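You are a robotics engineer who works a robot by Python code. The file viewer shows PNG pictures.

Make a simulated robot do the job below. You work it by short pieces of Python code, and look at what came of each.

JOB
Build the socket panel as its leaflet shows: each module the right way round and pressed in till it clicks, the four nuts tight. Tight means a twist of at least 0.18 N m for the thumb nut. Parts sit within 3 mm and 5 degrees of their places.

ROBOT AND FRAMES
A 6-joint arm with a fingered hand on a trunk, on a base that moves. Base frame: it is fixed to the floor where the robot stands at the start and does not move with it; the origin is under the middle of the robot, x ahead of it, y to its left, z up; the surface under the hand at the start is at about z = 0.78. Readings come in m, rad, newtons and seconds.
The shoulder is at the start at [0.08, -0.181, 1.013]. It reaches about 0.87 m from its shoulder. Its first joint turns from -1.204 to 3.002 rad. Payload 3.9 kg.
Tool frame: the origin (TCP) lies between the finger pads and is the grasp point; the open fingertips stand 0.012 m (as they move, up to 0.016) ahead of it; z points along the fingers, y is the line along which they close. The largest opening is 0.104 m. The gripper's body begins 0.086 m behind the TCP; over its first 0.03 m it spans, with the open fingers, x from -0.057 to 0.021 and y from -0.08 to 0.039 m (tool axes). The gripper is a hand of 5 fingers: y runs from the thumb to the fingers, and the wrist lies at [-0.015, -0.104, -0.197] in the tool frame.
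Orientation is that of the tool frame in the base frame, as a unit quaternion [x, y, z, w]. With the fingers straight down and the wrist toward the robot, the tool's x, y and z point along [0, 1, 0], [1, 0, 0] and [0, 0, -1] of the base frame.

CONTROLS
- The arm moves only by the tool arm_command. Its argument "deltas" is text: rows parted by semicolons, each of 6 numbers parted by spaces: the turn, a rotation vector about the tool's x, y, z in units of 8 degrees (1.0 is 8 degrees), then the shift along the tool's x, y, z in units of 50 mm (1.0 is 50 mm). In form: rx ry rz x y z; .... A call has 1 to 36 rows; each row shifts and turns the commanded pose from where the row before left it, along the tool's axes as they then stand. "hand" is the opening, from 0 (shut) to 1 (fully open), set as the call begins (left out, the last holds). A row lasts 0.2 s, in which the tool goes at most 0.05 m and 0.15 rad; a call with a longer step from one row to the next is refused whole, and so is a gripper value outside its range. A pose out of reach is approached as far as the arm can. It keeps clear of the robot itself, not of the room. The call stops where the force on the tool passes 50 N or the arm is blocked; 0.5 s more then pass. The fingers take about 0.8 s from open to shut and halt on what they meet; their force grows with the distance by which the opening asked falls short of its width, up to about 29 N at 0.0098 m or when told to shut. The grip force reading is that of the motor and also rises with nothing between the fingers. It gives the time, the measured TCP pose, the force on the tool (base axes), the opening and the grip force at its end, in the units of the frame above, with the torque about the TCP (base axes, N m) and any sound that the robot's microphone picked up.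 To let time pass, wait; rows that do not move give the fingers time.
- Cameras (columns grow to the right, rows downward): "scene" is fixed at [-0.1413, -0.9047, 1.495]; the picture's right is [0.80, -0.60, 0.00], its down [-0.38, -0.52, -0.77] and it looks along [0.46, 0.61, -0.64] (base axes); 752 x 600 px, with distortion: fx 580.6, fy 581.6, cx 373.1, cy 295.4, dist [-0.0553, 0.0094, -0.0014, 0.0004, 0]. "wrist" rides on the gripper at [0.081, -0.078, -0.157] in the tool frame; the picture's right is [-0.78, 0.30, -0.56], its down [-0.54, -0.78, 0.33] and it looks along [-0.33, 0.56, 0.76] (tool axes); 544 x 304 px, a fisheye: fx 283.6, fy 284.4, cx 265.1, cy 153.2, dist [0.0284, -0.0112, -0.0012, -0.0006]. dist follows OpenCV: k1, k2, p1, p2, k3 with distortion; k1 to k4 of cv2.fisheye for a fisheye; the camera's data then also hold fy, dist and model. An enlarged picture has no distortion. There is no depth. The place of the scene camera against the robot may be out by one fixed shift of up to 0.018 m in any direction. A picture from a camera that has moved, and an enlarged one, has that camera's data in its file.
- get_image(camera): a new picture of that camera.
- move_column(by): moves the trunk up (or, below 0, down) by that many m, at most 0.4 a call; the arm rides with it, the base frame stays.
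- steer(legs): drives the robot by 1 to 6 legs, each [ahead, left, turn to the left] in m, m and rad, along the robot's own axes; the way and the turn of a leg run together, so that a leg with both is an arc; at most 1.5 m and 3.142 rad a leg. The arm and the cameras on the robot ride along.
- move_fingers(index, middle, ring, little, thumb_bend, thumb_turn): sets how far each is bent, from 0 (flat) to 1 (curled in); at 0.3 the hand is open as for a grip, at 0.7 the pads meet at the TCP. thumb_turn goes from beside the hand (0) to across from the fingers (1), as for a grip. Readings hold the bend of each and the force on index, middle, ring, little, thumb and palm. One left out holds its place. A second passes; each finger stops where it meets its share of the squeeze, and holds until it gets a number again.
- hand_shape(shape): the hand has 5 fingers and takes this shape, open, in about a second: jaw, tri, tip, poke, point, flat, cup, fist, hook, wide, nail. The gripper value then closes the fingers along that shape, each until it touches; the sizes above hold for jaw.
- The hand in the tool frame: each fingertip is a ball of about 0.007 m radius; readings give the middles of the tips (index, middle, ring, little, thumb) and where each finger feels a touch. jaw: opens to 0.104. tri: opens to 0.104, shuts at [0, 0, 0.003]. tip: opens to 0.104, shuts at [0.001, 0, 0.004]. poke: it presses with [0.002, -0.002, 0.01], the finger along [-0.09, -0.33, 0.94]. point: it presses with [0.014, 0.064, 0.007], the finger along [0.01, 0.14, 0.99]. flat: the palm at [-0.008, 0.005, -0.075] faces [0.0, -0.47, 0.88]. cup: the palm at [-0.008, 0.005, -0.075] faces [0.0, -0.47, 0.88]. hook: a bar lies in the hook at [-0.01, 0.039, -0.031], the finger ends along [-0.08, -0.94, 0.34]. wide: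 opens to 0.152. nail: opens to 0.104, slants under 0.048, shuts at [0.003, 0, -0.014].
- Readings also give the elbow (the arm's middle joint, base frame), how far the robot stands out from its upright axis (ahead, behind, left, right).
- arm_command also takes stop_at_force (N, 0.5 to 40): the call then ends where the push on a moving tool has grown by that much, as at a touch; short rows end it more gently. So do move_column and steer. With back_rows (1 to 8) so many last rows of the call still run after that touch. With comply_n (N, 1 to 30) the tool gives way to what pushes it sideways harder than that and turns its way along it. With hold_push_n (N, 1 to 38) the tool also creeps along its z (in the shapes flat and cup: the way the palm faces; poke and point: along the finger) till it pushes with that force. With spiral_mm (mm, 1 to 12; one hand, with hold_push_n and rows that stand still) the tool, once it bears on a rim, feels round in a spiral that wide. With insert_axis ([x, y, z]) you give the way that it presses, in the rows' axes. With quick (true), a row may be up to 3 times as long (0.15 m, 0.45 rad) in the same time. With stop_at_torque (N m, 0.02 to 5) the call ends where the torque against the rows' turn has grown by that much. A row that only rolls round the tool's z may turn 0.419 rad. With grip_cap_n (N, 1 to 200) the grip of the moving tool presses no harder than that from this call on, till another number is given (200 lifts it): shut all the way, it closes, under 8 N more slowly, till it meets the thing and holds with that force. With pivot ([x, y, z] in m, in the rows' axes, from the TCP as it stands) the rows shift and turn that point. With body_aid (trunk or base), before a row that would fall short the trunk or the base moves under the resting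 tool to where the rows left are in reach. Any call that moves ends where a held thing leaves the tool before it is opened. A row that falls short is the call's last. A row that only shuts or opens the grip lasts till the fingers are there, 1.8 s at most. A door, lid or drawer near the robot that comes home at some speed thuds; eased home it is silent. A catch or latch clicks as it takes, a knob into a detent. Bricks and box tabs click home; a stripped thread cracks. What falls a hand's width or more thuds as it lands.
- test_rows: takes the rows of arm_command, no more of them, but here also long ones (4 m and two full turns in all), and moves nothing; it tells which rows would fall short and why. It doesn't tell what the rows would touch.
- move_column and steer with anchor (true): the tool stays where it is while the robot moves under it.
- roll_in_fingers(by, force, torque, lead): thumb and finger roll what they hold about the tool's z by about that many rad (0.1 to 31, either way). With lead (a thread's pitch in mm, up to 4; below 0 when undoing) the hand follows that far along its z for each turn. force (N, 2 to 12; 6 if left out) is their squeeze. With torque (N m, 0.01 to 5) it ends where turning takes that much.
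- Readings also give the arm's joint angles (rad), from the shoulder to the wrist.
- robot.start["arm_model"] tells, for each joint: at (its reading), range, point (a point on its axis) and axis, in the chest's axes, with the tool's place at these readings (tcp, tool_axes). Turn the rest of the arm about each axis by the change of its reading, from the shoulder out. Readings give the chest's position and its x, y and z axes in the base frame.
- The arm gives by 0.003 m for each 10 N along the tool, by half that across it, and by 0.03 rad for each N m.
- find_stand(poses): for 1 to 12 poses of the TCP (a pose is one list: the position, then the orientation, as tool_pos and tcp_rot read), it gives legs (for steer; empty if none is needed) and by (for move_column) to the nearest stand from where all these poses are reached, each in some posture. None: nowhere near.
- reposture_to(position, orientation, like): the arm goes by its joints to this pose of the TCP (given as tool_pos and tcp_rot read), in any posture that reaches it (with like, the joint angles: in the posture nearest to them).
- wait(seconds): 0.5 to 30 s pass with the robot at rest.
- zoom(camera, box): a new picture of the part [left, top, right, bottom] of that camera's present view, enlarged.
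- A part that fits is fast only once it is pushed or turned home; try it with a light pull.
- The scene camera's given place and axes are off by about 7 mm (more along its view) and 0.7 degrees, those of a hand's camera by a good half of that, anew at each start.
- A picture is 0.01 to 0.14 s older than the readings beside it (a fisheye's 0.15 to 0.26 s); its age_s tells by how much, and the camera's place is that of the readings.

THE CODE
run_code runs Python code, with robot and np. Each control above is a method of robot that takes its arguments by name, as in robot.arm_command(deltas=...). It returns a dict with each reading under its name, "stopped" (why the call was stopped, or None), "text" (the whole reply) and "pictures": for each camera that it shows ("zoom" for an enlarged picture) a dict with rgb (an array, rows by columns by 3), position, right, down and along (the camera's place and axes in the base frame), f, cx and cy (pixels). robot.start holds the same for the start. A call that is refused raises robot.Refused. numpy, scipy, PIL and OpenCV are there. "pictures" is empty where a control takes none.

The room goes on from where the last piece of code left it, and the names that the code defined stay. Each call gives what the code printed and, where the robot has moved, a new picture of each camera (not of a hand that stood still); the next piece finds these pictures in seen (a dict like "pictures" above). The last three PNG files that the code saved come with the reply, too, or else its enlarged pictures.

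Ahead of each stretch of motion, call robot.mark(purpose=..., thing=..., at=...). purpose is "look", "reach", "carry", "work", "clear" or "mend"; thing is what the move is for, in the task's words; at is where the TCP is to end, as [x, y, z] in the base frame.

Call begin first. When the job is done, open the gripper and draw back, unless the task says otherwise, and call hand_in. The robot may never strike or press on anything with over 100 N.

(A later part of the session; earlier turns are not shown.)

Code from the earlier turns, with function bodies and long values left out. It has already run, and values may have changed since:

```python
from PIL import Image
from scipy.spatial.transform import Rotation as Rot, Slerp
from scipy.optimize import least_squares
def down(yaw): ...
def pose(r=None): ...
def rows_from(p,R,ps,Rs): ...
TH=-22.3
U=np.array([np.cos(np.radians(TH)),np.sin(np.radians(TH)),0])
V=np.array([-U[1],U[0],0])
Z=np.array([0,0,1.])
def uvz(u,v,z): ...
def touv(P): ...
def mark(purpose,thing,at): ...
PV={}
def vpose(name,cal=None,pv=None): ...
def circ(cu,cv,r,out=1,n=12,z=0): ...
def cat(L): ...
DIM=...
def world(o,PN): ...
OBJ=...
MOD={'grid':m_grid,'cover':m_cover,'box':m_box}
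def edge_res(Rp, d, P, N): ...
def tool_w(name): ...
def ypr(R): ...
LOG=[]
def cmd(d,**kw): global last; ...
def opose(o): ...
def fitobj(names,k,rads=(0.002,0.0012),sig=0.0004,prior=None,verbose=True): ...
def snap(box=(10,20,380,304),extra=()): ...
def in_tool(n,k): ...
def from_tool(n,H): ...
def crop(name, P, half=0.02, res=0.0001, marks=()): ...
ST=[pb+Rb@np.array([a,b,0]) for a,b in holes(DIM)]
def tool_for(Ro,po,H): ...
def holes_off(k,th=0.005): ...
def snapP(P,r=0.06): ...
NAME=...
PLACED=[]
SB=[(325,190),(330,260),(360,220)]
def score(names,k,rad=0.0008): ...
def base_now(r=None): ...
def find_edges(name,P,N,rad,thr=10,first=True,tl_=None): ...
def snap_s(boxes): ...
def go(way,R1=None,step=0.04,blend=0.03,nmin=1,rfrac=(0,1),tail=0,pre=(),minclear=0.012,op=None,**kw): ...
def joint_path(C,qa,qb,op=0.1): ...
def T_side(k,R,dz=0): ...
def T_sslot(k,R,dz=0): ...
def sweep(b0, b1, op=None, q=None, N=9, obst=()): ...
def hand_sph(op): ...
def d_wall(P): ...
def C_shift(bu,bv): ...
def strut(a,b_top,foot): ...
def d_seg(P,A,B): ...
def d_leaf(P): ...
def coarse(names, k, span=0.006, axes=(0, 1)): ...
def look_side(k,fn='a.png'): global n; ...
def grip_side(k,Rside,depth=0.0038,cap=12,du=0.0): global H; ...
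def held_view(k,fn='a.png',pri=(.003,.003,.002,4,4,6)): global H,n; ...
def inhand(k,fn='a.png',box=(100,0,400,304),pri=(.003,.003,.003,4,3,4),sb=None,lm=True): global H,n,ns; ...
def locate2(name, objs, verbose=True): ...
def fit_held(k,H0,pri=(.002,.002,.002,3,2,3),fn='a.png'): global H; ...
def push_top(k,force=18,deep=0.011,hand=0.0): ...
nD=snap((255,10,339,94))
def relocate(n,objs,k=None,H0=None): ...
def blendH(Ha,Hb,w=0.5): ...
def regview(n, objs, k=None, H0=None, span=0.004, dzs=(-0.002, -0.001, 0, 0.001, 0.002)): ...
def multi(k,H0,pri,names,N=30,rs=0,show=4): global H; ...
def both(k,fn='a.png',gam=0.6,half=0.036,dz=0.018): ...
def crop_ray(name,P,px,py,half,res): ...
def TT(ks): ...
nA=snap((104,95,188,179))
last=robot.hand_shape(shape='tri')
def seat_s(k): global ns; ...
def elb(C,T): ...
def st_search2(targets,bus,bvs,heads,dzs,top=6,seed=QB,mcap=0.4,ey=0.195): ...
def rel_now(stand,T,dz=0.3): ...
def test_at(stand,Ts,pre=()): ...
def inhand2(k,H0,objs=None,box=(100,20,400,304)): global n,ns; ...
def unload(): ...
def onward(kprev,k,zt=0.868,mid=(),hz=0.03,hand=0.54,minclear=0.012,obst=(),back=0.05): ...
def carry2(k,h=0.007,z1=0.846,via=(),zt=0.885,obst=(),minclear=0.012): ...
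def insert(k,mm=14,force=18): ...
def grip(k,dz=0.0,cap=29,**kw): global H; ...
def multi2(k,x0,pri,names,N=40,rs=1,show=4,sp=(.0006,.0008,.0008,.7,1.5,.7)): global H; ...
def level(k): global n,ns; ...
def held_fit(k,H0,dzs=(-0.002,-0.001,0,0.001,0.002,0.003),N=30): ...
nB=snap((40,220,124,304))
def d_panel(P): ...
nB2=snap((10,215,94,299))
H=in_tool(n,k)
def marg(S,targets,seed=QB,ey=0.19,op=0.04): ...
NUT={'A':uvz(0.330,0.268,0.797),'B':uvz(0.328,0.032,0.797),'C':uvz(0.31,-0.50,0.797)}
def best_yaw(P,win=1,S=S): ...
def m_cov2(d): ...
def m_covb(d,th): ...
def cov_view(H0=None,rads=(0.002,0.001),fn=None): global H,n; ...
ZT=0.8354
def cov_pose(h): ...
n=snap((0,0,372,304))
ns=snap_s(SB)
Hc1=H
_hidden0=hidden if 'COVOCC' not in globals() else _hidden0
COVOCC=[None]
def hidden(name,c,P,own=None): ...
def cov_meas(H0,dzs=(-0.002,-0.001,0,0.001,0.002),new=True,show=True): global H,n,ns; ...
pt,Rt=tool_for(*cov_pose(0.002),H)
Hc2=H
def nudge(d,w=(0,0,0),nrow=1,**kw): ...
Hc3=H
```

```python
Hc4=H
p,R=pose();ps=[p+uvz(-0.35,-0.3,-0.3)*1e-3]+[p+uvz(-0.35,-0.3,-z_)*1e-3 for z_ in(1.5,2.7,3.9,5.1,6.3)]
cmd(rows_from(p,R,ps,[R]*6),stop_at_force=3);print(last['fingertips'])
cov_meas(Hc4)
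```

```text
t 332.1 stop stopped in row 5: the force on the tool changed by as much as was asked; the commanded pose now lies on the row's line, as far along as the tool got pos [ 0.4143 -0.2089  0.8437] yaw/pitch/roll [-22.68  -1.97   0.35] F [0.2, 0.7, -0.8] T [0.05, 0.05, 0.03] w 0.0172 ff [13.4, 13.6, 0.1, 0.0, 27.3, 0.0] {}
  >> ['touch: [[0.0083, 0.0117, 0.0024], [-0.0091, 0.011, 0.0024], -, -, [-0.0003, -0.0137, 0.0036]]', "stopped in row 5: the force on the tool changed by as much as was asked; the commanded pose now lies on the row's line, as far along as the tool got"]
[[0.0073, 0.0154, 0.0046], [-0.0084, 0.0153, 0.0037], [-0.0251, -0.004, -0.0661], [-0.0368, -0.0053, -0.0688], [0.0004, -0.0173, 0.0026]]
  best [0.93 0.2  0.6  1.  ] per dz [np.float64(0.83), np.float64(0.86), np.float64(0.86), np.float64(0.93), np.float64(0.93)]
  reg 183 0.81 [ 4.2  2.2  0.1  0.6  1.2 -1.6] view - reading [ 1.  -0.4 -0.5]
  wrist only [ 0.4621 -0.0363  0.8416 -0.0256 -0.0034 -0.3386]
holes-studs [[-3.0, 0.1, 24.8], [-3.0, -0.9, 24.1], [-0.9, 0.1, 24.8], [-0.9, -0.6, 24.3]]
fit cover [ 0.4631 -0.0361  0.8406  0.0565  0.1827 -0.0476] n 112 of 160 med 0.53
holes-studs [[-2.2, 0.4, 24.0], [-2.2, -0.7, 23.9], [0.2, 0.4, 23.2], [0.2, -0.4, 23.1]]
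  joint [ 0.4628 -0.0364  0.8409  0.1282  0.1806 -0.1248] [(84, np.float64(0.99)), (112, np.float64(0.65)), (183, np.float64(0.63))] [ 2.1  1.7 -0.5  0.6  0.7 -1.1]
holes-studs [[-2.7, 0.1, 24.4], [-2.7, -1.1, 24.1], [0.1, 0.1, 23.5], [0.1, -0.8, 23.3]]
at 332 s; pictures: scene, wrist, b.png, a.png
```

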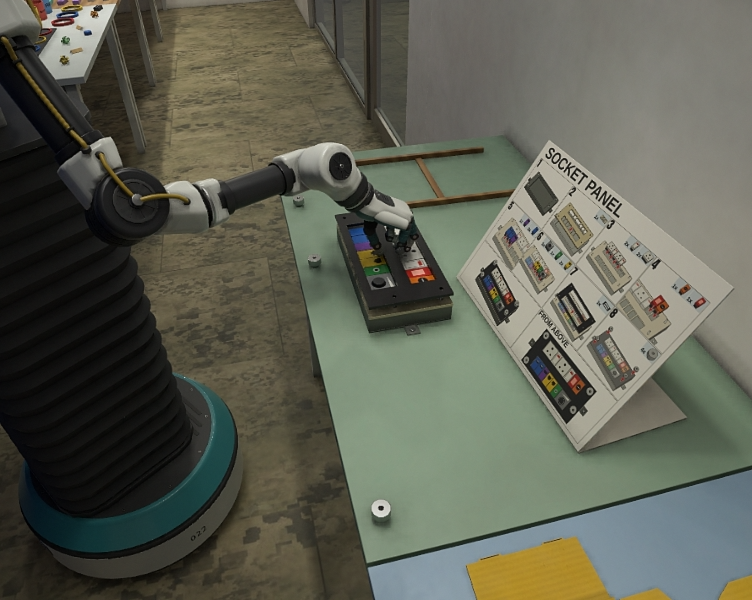

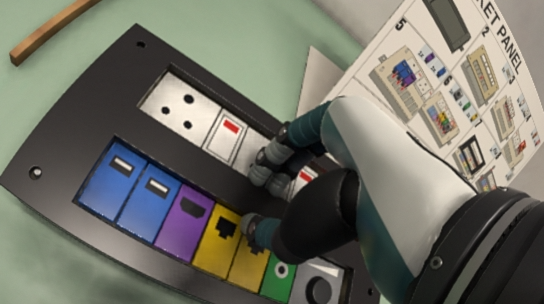

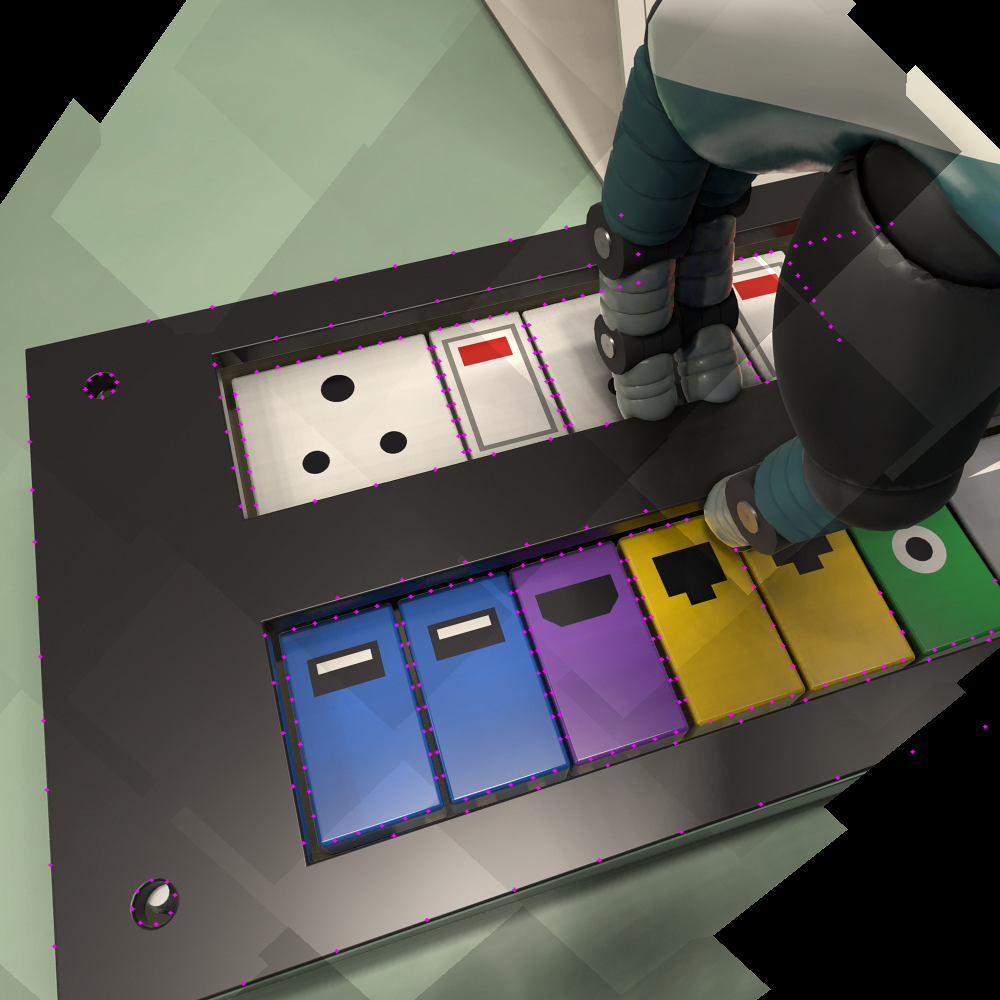

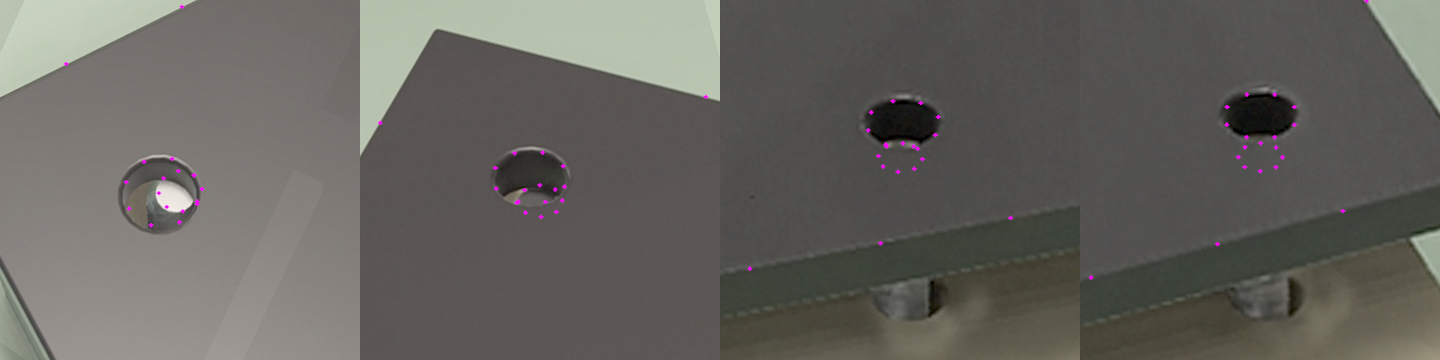

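```python
Hc5=H
nudge((1.4,0.3,0.0),(0,0,-0.4),nrow=3,stop_at_force=4)
cov_meas(Hc5)
```

```text
t 333.5 stop None pos [ 0.4176 -0.2109  0.843 ] yaw/pitch/roll [-23.09  -2.26   0.12] F [-0.9, -1.5, 0.9] T [0.03, 0.02, 0.02] w 0.0172 ff [13.7, 13.3, 0.0, 0.1, 29.0, 0.0] {}
  >> ['touch: [[0.0082, 0.0113, 0.003], [-0.008, 0.0113, 0.0031], -, -, [0.002, -0.0139, 0.0035]]']
  best [ 0.92  2.8  -1.    0.  ] per dz [np.float64(0.89), np.float64(0.92), np.float64(0.92), np.float64(0.89), np.float64(0.82)]
  reg 163 0.66 [ 1.9  2.   0.5 -1.9  2.1 -1.1] view - reading [-1.3  0.2  0. ]
  wrist only [ 0.4636 -0.036   0.8413 -0.9882  0.1988 -1.1323]
holes-studs [[0.7, -0.6, 25.8], [0.8, 0.4, 23.5], [-1.6, -0.6, 24.9], [-1.6, 0.1, 23.2]]
fit cover [ 0.4647 -0.0352  0.8405 -0.9628  0.6618 -0.8   ] n 111 of 160 med 0.44
holes-studs [[1.8, 0.2, 25.7], [1.8, 1.2, 24.1], [-0.4, 0.3, 22.7], [-0.4, 1.0, 21.5]]
  joint [ 0.4645 -0.036   0.8408 -0.9261  0.5176 -0.6883] [(85, np.float64(1.01)), (111, np.float64(0.97)), (164, np.float64(0.6))] [-3.5 -3.3  0.6 -0.8  0.7 -0.5]
holes-studs [[1.5, -0.5, 25.6], [1.5, 0.4, 24.2], [-0.5, -0.5, 23.2], [-0.5, 0.2, 22.2]]
at 333 s; pictures: scene, wrist, b.png, a.png
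```

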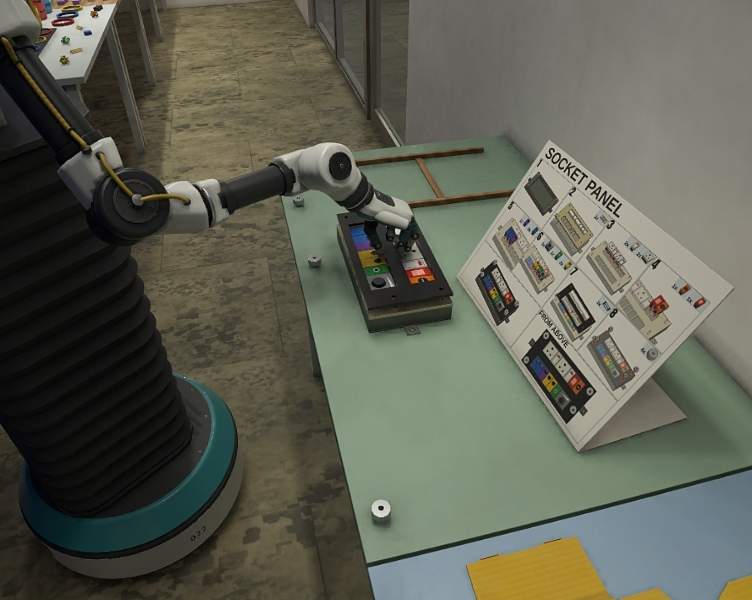

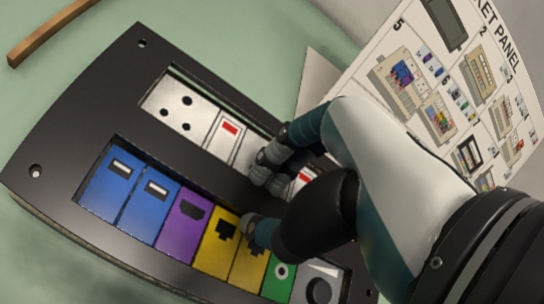

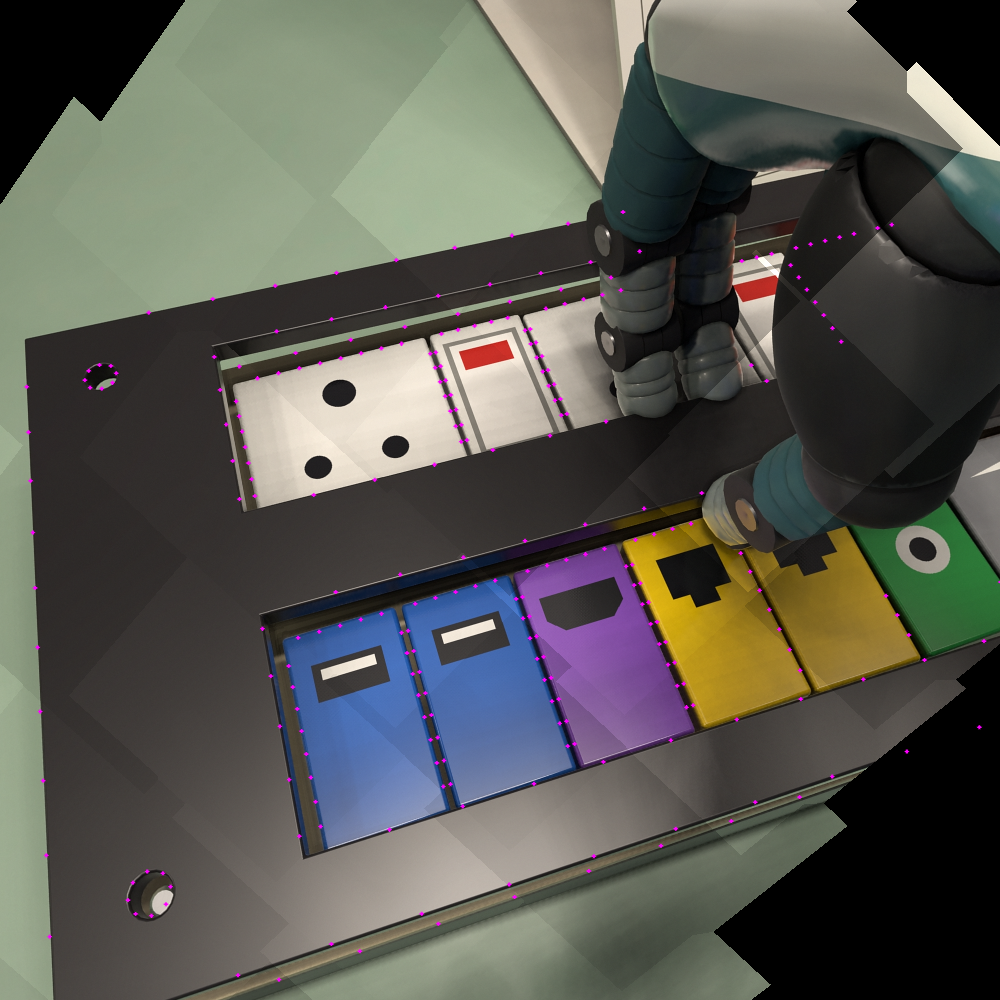

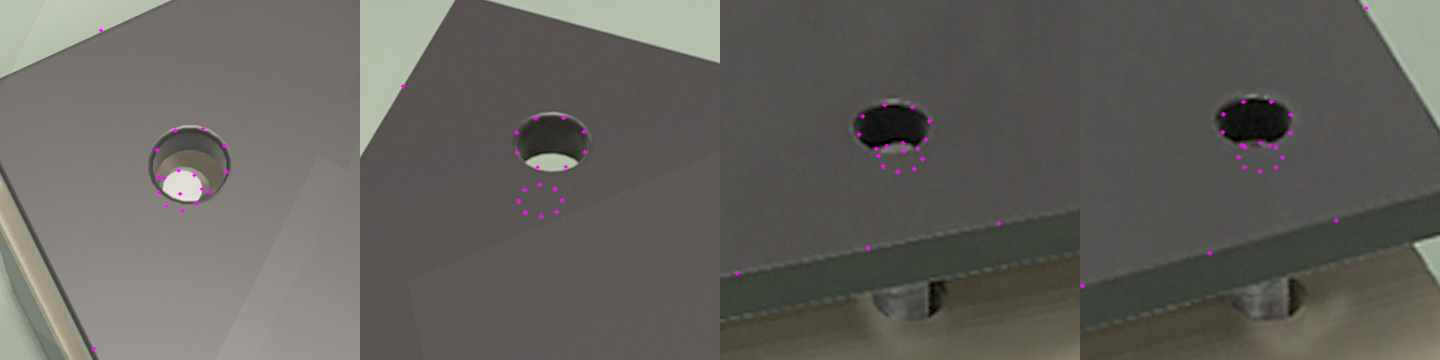

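```python
Hc6=H
nudge((-0.6,0.0,0.0),(-0.15,0,0.0),nrow=2,stop_at_force=4)
cov_meas(Hc6)
```

```text
t 334.2 stop None pos [ 0.4161 -0.2103  0.8421] yaw/pitch/roll [-23.09  -2.26   0.12] F [0.3, -1.0, 1.3] T [0.02, 0.0, 0.03] w 0.0173 ff [13.9, 14.3, 0.1, 0.0, 30.7, 0.1] {}
  >> ['touch: [[0.0095, 0.0112, 0.0037], [-0.0086, 0.0103, 0.0029], -, -, [0.0012, -0.0132, 0.0026]]']
  best [0.92 0.   0.   1.  ] per dz [np.float64(0.8), np.float64(0.86), np.float64(0.91), np.float64(0.92), np.float64(0.91)]
  reg 163 0.82 [ 1.7  2.9 -0.3  0.   0.3 -0.4] view - reading [1.3 0.5 0.7]
  wrist only [ 0.4645 -0.0358  0.8411 -1.3641  0.3264 -0.9898]
holes-studs [[2.5, -0.8, 25.7], [2.6, 1.0, 23.7], [-1.5, -0.7, 24.2], [-1.5, 0.6, 22.8]]
fit cover [ 0.4651 -0.0351  0.8404 -1.1178  0.6463 -0.655 ] n 112 of 160 med 0.44
holes-studs [[2.5, 0.2, 25.4], [2.5, 1.5, 24.1], [-0.4, 0.2, 22.4], [-0.4, 1.1, 21.5]]
  joint [ 0.4649 -0.0358  0.8408 -1.1674  0.6001 -0.6654] [(85, np.float64(1.04)), (112, np.float64(0.8)), (164, np.float64(0.53))] [ 1.2 -0.2 -0.3  0.6  0.1 -0.2]
holes-studs [[2.5, -0.5, 25.7], [2.5, 0.9, 24.4], [-0.7, -0.5, 23.0], [-0.7, 0.5, 22.0]]
at 334 s; pictures: scene, wrist, b.png, a.png
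```

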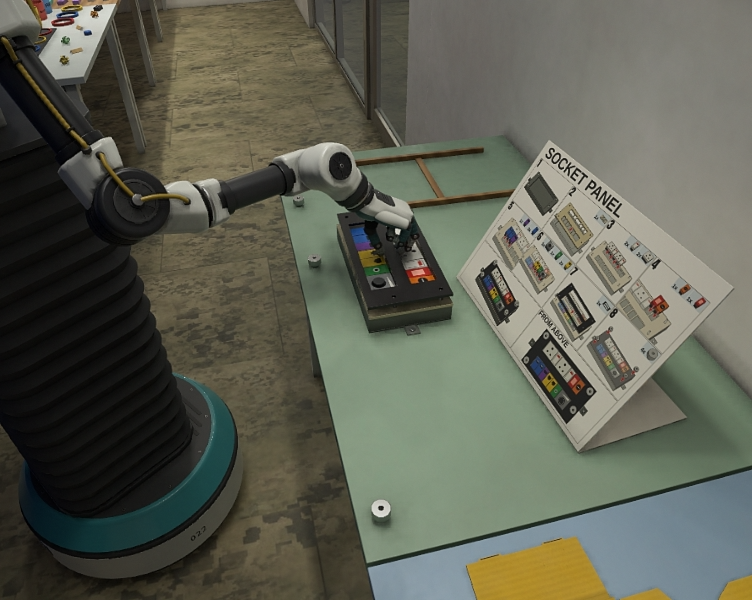

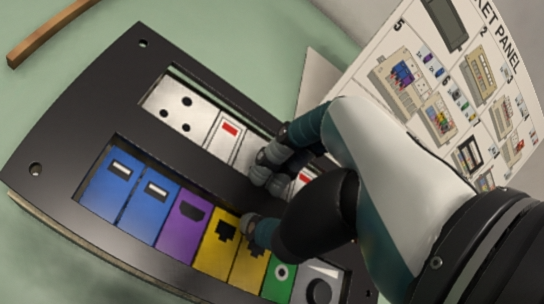

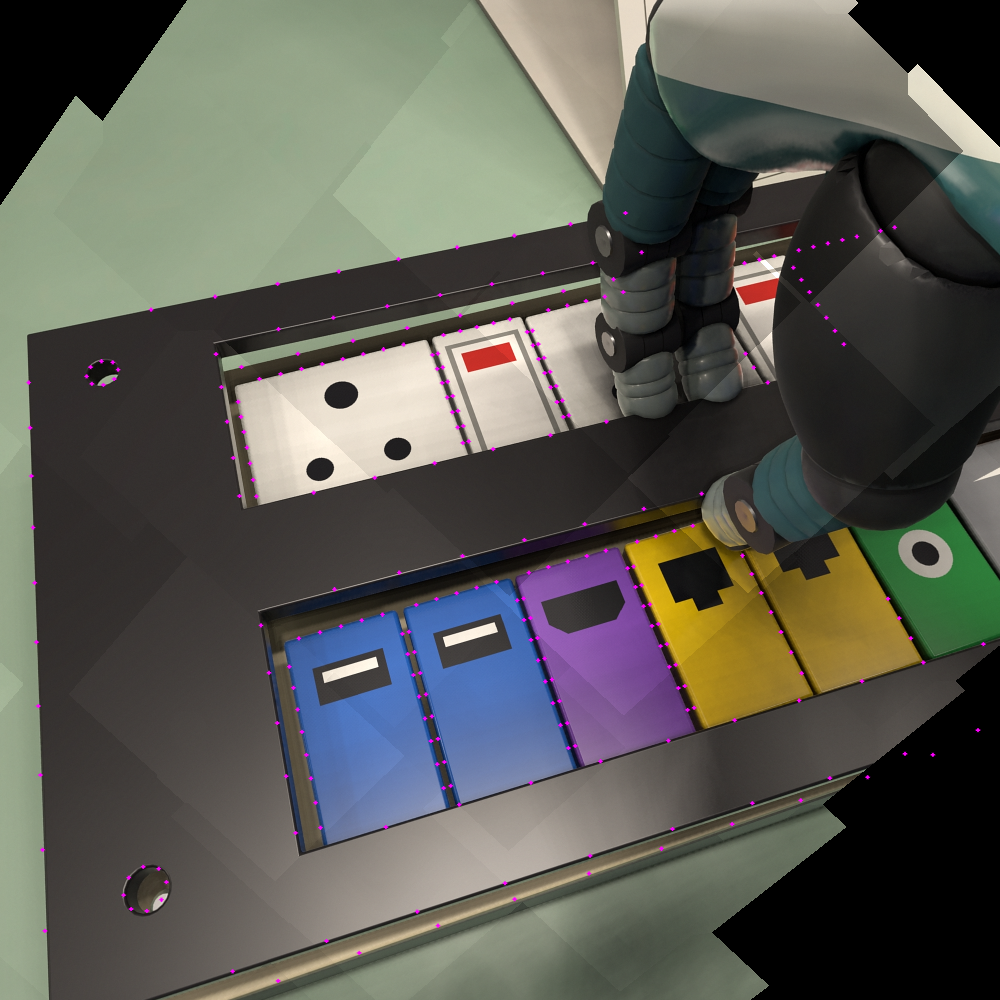

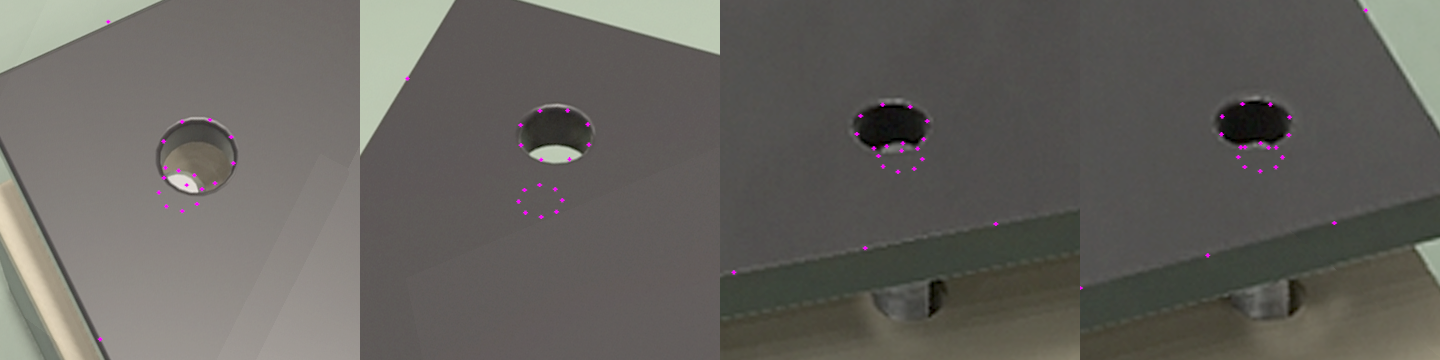

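```python
Hc7=H
p,R=pose();ps=[];Rs=[]
for du,dz_,a in[(-0.1,0.6,-0.35),(-0.4,0.7,-0.7),(-0.7,0.7,-0.7),(-1.0,0.6,-0.7)]:
    ps.append(p+uvz(du,0,dz_)*1e-3);Rs.append(Rot.from_rotvec(np.radians(a)*U+np.radians(0.25*a/-0.7)*V).as_matrix()@R)
cmd(rows_from(p,R,ps,Rs),stop_at_force=4)
cov_meas(Hc7)
```

```text
t 335.1 stop None pos [ 0.4151 -0.209   0.8433] yaw/pitch/roll [-23.52  -1.52  -0.65] F [0.6, 0.0, -0.6] T [0.01, -0.01, 0.09] w 0.0173 ff [13.4, 14.5, 0.0, 0.1, 27.9, 0.1] {}
  >> ['touch: [[0.0086, 0.0118, 0.0029], [-0.0085, 0.0115, 0.0033], -, -, [-0.0004, -0.0146, 0.003]]']
  best [0.93 0.2  0.6  0.  ] per dz [np.float64(0.78), np.float64(0.85), np.float64(0.93), np.float64(0.92), np.float64(0.9)]
  reg 162 0.69 [ 3.1  3.5  0.5 -0.5  1.3 -1.1] view - reading [ 1.6 -0.4 -0.3]
  wrist only [ 0.4635 -0.0358  0.8412 -0.947   0.191  -0.7391]
holes-studs [[0.6, -0.4, 25.3], [0.6, 0.6, 23.8], [-1.6, -0.4, 24.5], [-1.6, 0.3, 23.4]]
fit cover [ 0.4639 -0.0348  0.8404 -0.5811  0.4448 -0.3778] n 112 of 160 med 0.51
holes-studs [[0.0, 1.0, 24.7], [0.0, 1.2, 23.9], [-0.4, 1.0, 22.7], [-0.4, 1.2, 22.1]]
  joint [ 0.4637 -0.0357  0.8411 -0.7207  0.4133 -0.6088] [(85, np.float64(0.74)), (111, np.float64(1.1)), (162, np.float64(0.48))] [ 3.5  0.4 -0.2  0.2  1.3 -1.3]
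holes-studs [[0.2, -0.1, 25.6], [0.3, 0.4, 24.3], [-0.9, -0.0, 23.7], [-0.9, 0.3, 22.8]]
at 335 s; pictures: scene, wrist, b.png, a.png
```

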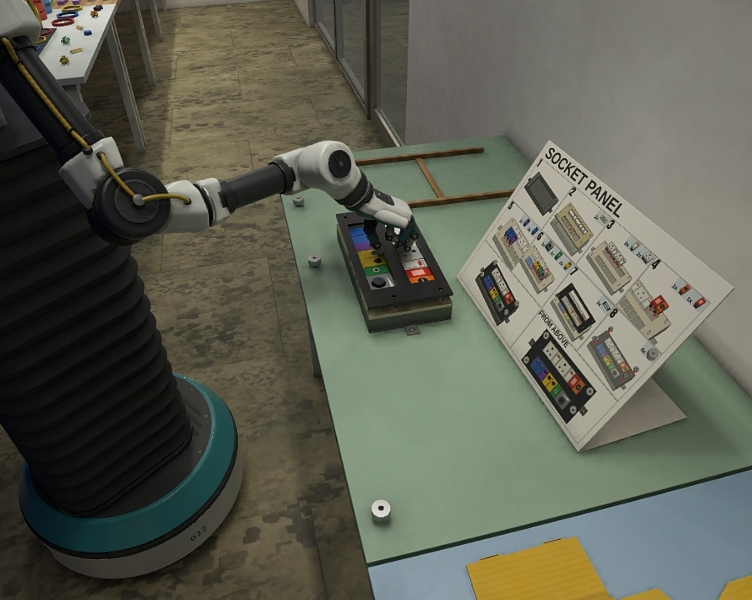

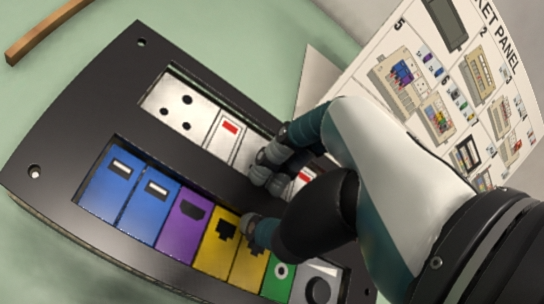

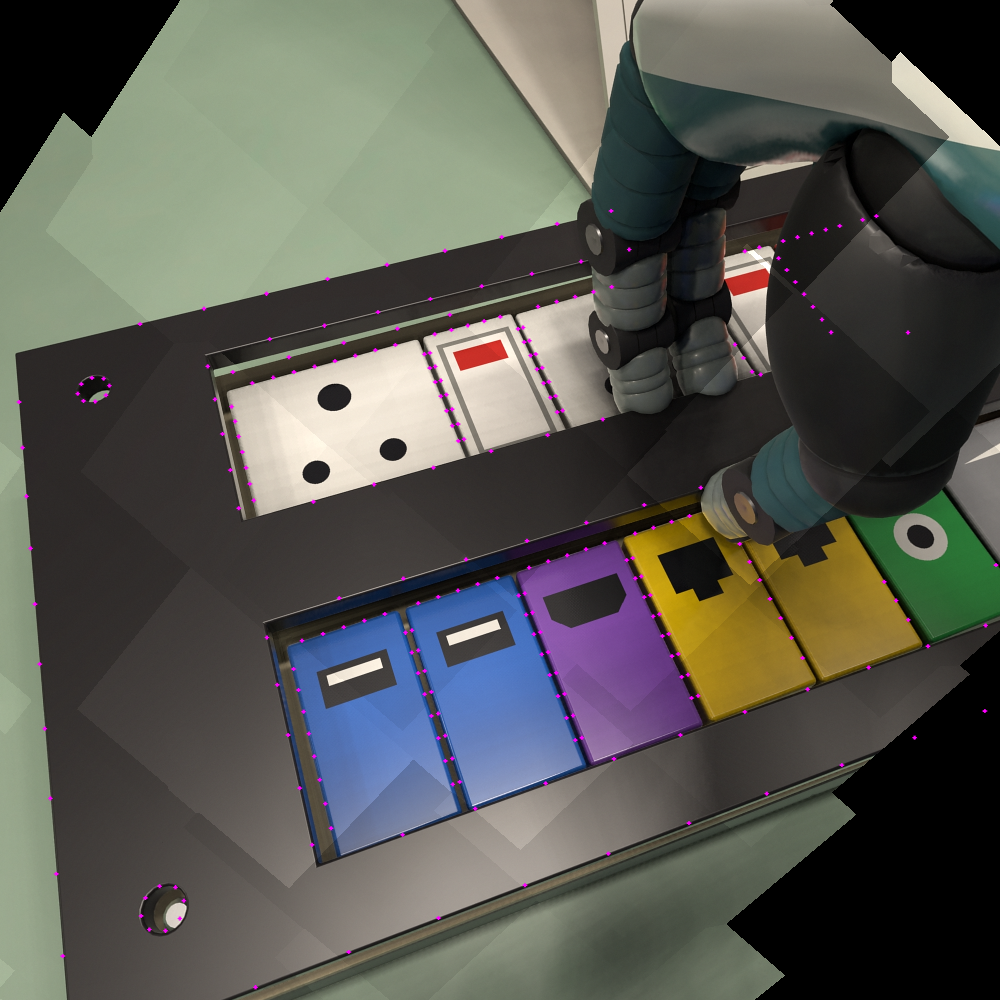

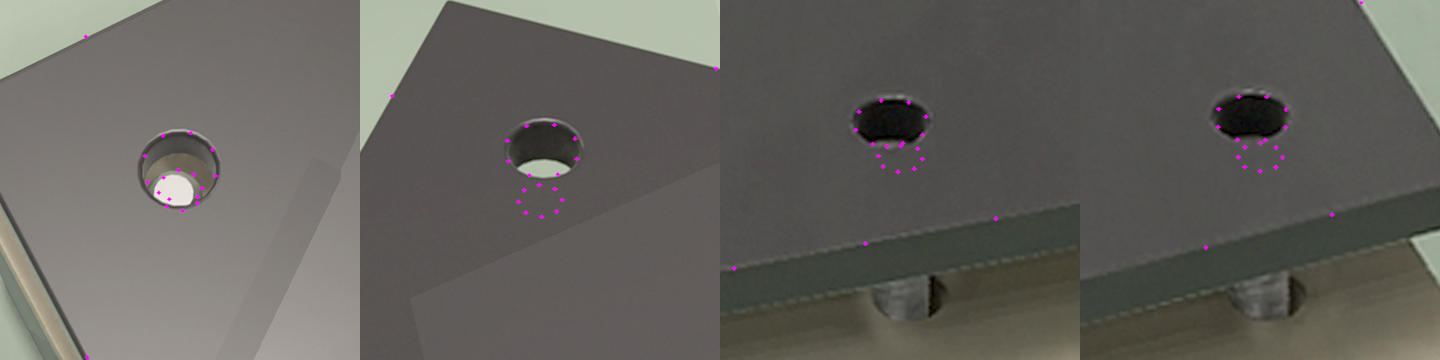

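```python
Hc8=H;mark('clear','cover',pose()[0]+0.03*Z)
cmd('0 0 0 0 0 0; 0 0 0 0 0 0; 0 0 0 0 0 0',hand=0.27)
ns=snap_s(SB);n=snap((0,0,372,304))
Image.fromarray(crop(ns,uvz(0.464,-0.06,0.83),0.115,0.00023)).save('a.png')
```

```text
t 336.3 stop None pos [ 0.415  -0.2086  0.8437] yaw/pitch/roll [-23.58  -1.62  -0.59] F [0.8, -0.6, 0.9] T [0.01, -0.01, 0.02] w 0.0296 ff [0.0, 0.0, 0.0, 0.1, 0.2, 0.0] {}
  >> ['mean force: [0.37, -0.12, 0.25]', 'touch: [-, -, -, -, [0.0046, -0.0252, 0.0116]]']
at 336 s; pictures: scene, wrist, a.png
```

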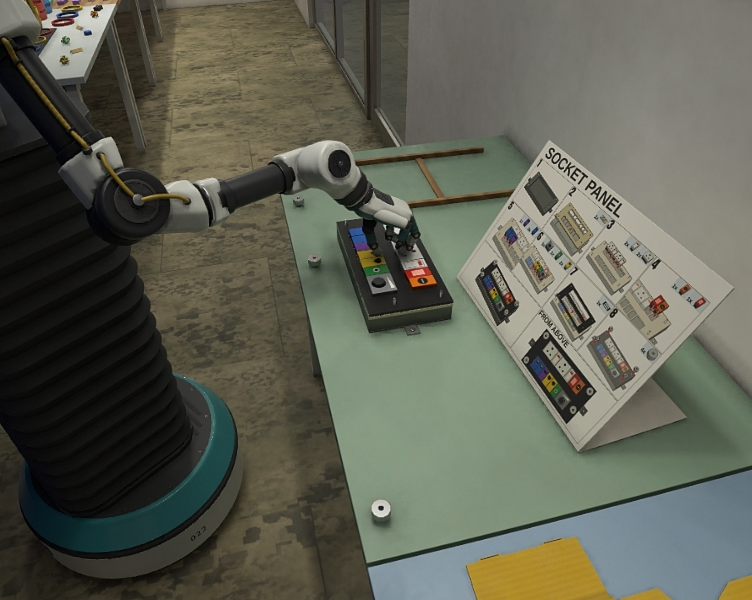

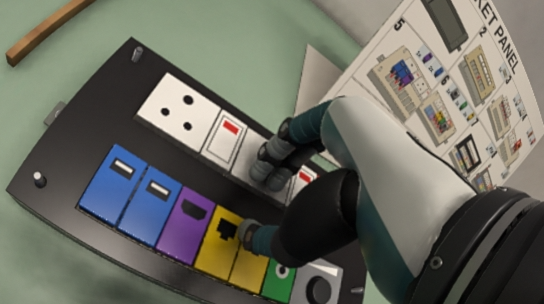

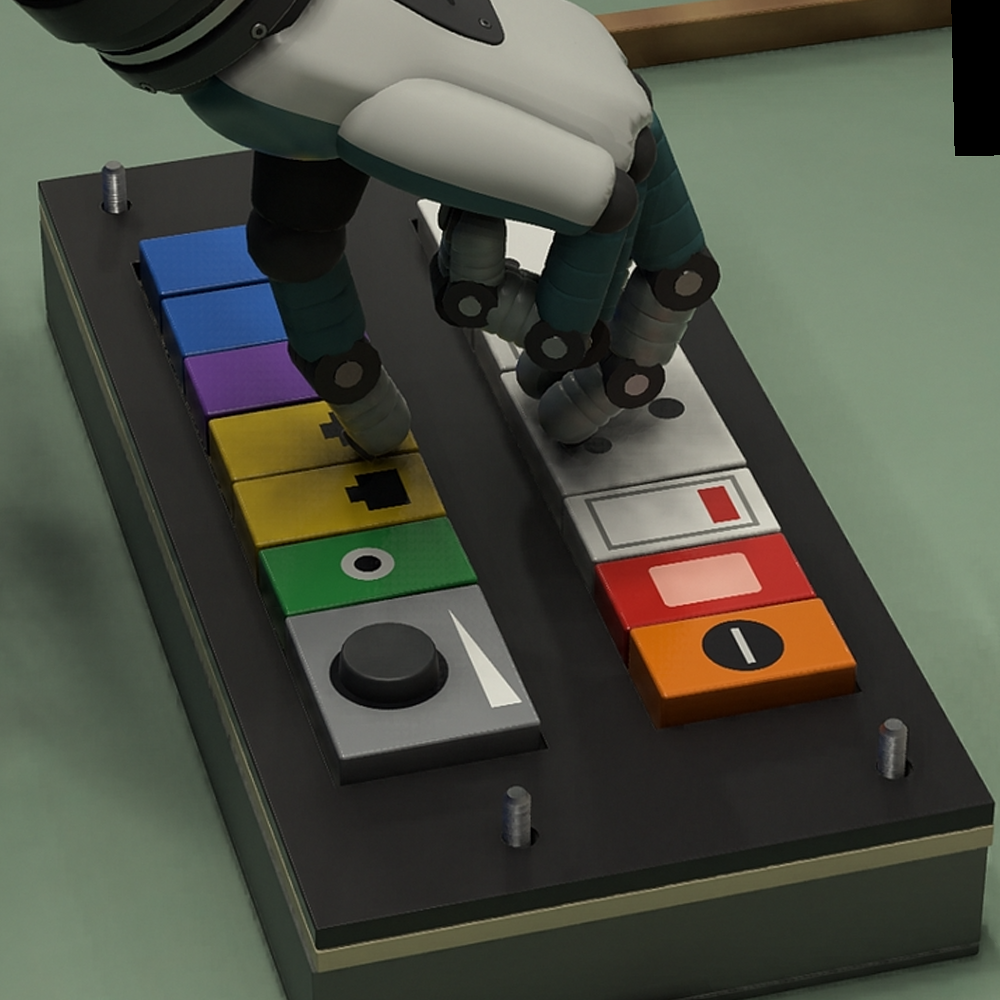

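```python
OBJ['cover']=np.r_[OBJ['box'][:2],0.8231,OBJ['box'][3],0,0];COVOCC[0]=None
fitobj(ns,'cover',(0.0015,0.001),prior=(OBJ['cover'].copy(),np.array([.0006,.0006,.002,.3,1,1])));holes_off('cover',0.006)
nsn=snap_s([(236,152),(252,211),(319,461)])
ims=[crop(nsn,NUT[x]-0.005*Z,0.025,0.0001)[:490,:490] for x in 'ABC']
ims2=[crop(v_,NUT[x]-0.005*Z,0.025,0.0001)[:490,:490] for v_,x in((nA,'A'),(nB,'B'),(nB2,'B'))]
Image.fromarray(np.vstack([np.hstack(ims),np.hstack(ims2)])).save('a.png')
```

```text
fit cover [ 0.4649 -0.0355  0.8227 -0.2799  0.0441  0.1656] n 83 of 160 med 0.49
holes-studs [[0.3, 0.7, 5.6], [0.3, 0.3, 5.9], [1.2, 0.7, 5.4], [1.2, 0.4, 5.6]]
at 336 s; pictures: a.png
```

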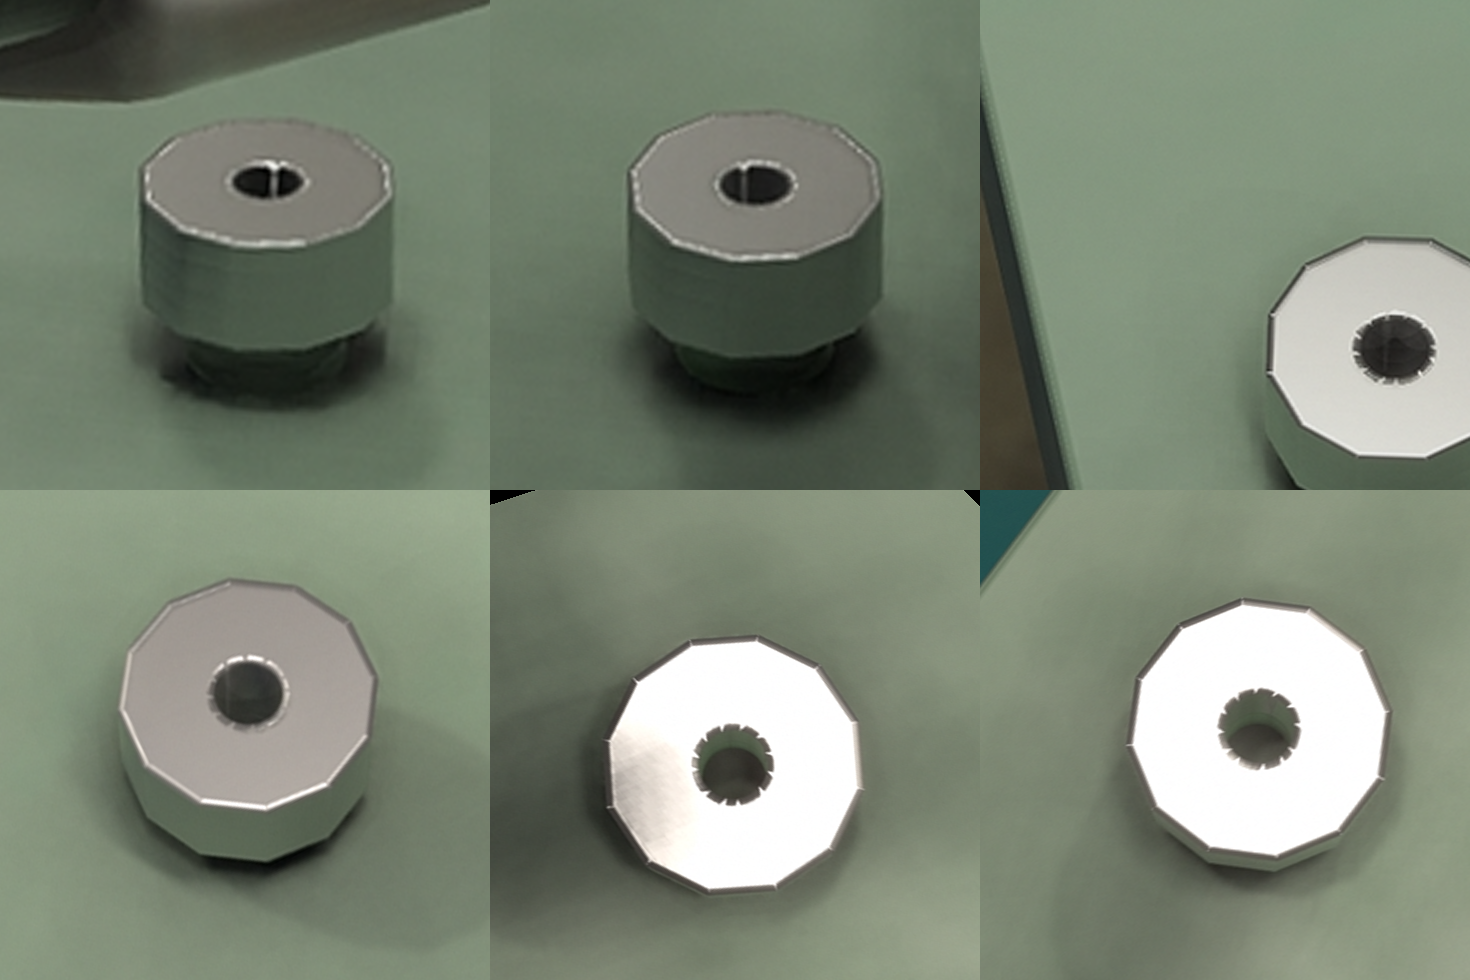

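```python
def gon(ap,z,out,ts=(-0.45,0.45)):
    P=[];N=[]
    for a in np.radians(np.arange(12)*30):
        nn=np.array([np.cos(a),np.sin(a),0]);t=np.array([-nn[1],nn[0],0])
        for s in ts: P.append(ap*nn+s*ap*np.tan(np.pi/12)*t+[0,0,z]);N.append(nn*out)
    return np.array(P),np.array(N)
ND={'ap':0.0124,'hh':0.012,'H':0.02,'rh':0.0036}
def m_nut(d): return cat([gon(ND['ap'],0,1),gon(ND['ap']+0.0001,-ND['hh'],2),circ(0,0,ND['rh'],-1,12)])
for x in'ABCD': MOD['nut'+x]=m_nut;NAME['nut'+x]='thumb nut'
def nut_fit(k,names,z0=0.8,zs=0.0004,span=0.005,verbose=True):
    best=None;o=OBJ[k].copy()
    for y in(0,10,20):
        OBJ[k]=np.r_[o[:2],z0,y];coarse(names,k,span);fitobj(names,k,(0.001,0.0007),sig=0.0006,prior=(OBJ[k].copy(),np.array([.01,.01,zs,30])),verbose=False);s=score(names,k)
        if best is None or s>best[0]: best=(s,OBJ[k].copy())
    OBJ[k]=best[1]
    if verbose: print(k,OBJ[k].round(4),'score',round(best[0]))
for x,px in zip('ABC',[(267,182),(265,185),(413,348)]):
    c,r=crop_ray(nsn,NUT[x]-0.005*Z,*px,0.025,0.0001);OBJ['nut'+x]=np.r_[touv(c+r*(0.8-c[2])/r[2]),0];nut_fit('nut'+x,[nsn],span=0.002)
c,r=crop_ray(nD,uvz(0.871,-0.316,0.79),321,213,0.03,0.0001);OBJ['nutD']=np.r_[touv(c+r*(0.8-c[2])/r[2]),0];nut_fit('nutD',[nD],span=0.002)
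for v_,x in((nA,'A'),(nB,'B'),(nB2,'B')):
    o=OBJ['nut'+x].copy();nut_fit('nut'+x,[v_]);OBJ['nut'+x]=o
ims=[crop(v_,opose(OBJ['nut'+x])[1]-0.005*Z,0.02,0.0001,world(OBJ['nut'+x],m_nut(DIM))[0])[:380,:380] for v_,x in((nsn,'A'),(nsn,'B'),(nsn,'C'),(nD,'D'))];Image.fromarray(np.hstack(ims)).save('a.png')
b=base_now();Sx=[(b[0],b[1],b[2],0.3)];YW=np.arange(-75,136,15);print('yaw',YW)
for nm,P in[('A',opose(OBJ['nutA'])[1]),('B',opose(OBJ['nutB'])[1]),('C',opose(OBJ['nutC'])[1]),('C+',opose(OBJ['nutC'])[1]+0.03*Z)]+[('ST%d'%i,np.r_[ST[i][:2],0.852]) for i in(0,1,3,2)]:
    print(nm,(marg(Sx,[(P,down(TH+y)) for y in YW])[0]*100).round().astype(int))
```

```text
nutA [ 0.3317  0.2675  0.8    -2.3067] score 34
nutB [ 0.3295  0.0318  0.8    25.3373] score 37
nutC [ 0.3224 -0.5188  0.7999 -2.1613] score 29
nutD [ 0.8691 -0.3166  0.8001 18.9138] score 30
nutA [ 0.331   0.2691  0.7997 23.6059] score 33
nutB [ 0.3307  0.0309  0.7996 17.535 ] score 16
nutB [ 0.33    0.0338  0.7995 10.8629] score 20
yaw [-75 -60 -45 -30 -15   0  15  30  45  60  75  90 105 120 135]
A [ 14   6 -26 -53 -66 -57 -44 -25  -3  19  37  49  53  48  25]
B [31 45 55 59 65 73 77 73 71 76 76 77 61 41 24]
C [ -2   0   0  -8  -8 -12 -15 -19 -20 -16 -31 -50 -34 -32 -30]
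C+ [ 35  40  23  -1  -5 -10 -14 -17 -19 -50 -32 -15 -33 -30 -24]
ST0 [ -3   0  26  48  62  70  74  71  61  35  -3  -6  -9 -11 -13]
ST1 [30 38 44 54 59 66 74 82 90 90 78 62 45 31  4]
ST3 [ 48  61  73  65  56  49  42  37  38  44  32  -4  -8 -10 -11]
ST2 [-16  37  55  52  48  46  45  38  -4  -9 -13 -14 -20 -19 -18]
at 336 s; pictures: a.png
```

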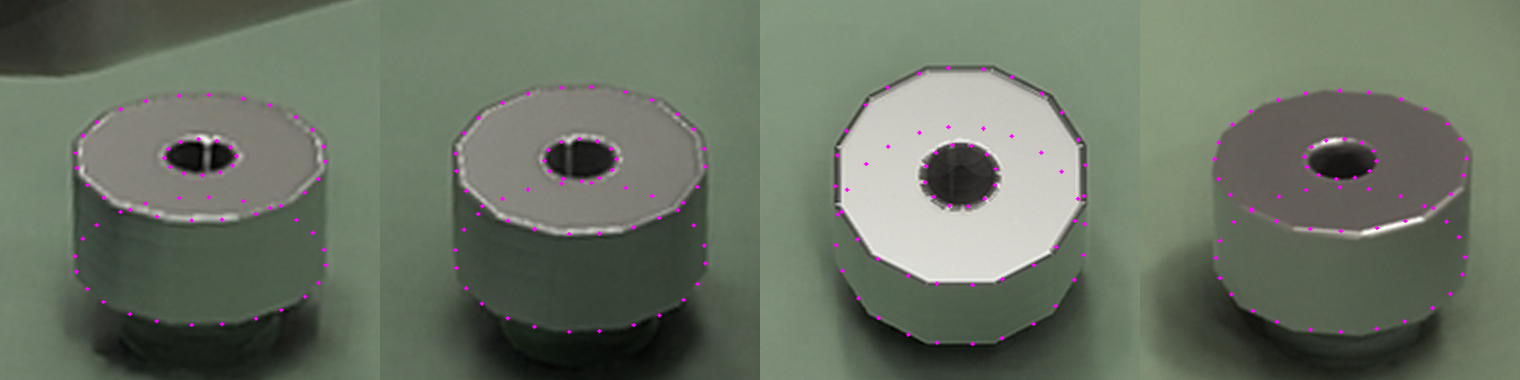

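```python
k='nutB';pn=opose(OBJ[k])[1];Rn=down(TH+OBJ[k][3]);p,R=pose()
mark('clear','cover',np.r_[p[:2],0.868]);go(np.r_[p[:2],0.862],R,step=0.02)
mark('reach','thumb nut',pn)
go([uvz(0.42,-0.015,0.87),np.r_[pn[:2],0.862]],Rn,blend=0.02)
last=robot.hand_shape(shape='tip');LOG.append(last)
go(pn+0.024*Z,Rn,step=0.013,nmin=3,hand=0.36)
def look_nut(k):
    global n
    n=snapP(opose(OBJ[k])[1],0.03);o=OBJ[k].copy();nut_fit(k,[n],zs=0.0007);print('  moved',((OBJ[k]-o)*[1000,1000,1000,1]).round(1))
    p,R=tool_w(n);print('  tool - nut',(touv(p-opose(OBJ[k])[1])*1000).round(1),ypr(R).round(1)-[TH,0,0],last['fingertips'][0],last['fingertips'][4])
    Image.fromarray(crop(n,opose(OBJ[k])[1],0.035,0.0001,world(OBJ[k],m_nut(DIM))[0])).save('a.png')
look_nut(k)
```

```text
check: margin 0.84 leaf/wall/table [0.115 0.432 0.084] q end [ 0.03  0.63  1.49  0.21 -0.99  0.71]
t 337.0 stop None pos [ 0.4121 -0.2073  0.8629] yaw/pitch/roll [-23.26  -1.65  -0.42] F [0.2, -0.2, 0.9] T [0.02, -0.04, -0.01] w 0.0301 ff [0.0, 0.0, 0.1, 0.0, 0.0, 0.0] {}
   err uvz mm [-3.2  0.1  0.9] ang [ 0.15 -0.03  0.32]
   check: margin 0.56 leaf/wall/table [0.133 0.449 0.083] q end [-0.32  0.64  1.95  0.32 -0.97  0.47]
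t 338.8 stop None pos [ 0.318  -0.0953  0.862 ] yaw/pitch/roll [ 3.   -0.01 -0.32] F [0.3, -0.3, 0.3] T [0.03, 0.02, -0.02] w 0.0299 ff [0.1, 0.0, 0.1, 0.1, 0.1, 0.0] {}
   err uvz mm [0.9 0.7 0. ] ang [-0.32 -0.01 -0.04]
   check: margin 0.59 leaf/wall/table [0.225 0.533 0.045] q end [-0.28  0.53  1.83  0.29 -0.91  0.37]
t 341.4 stop None pos [ 0.3156 -0.0958  0.8239] yaw/pitch/roll [2.92 0.   0.16] F [0.1, -0.1, -0.1] T [0.02, 0.0, -0.01] w 0.0364 ff [0.1, 0.0, 0.1, 0.1, 0.0, 0.0] {}
   err uvz mm [-1.2 -0.7 -0.1] ang [ 0.16  0.   -0.12]
nutB [ 0.33    0.0333  0.7993 24.9377] score 27
  moved [ 0.5  1.5 -0.7 -0.4]
  tool - nut [-0.2 -2.1 24.8] [25.2 -0.   0.3] [0.0004, 0.0209, 0.0037] [-0.0001, -0.0235, 0.0016]
at 341 s; pictures: scene, wrist, a.png
```

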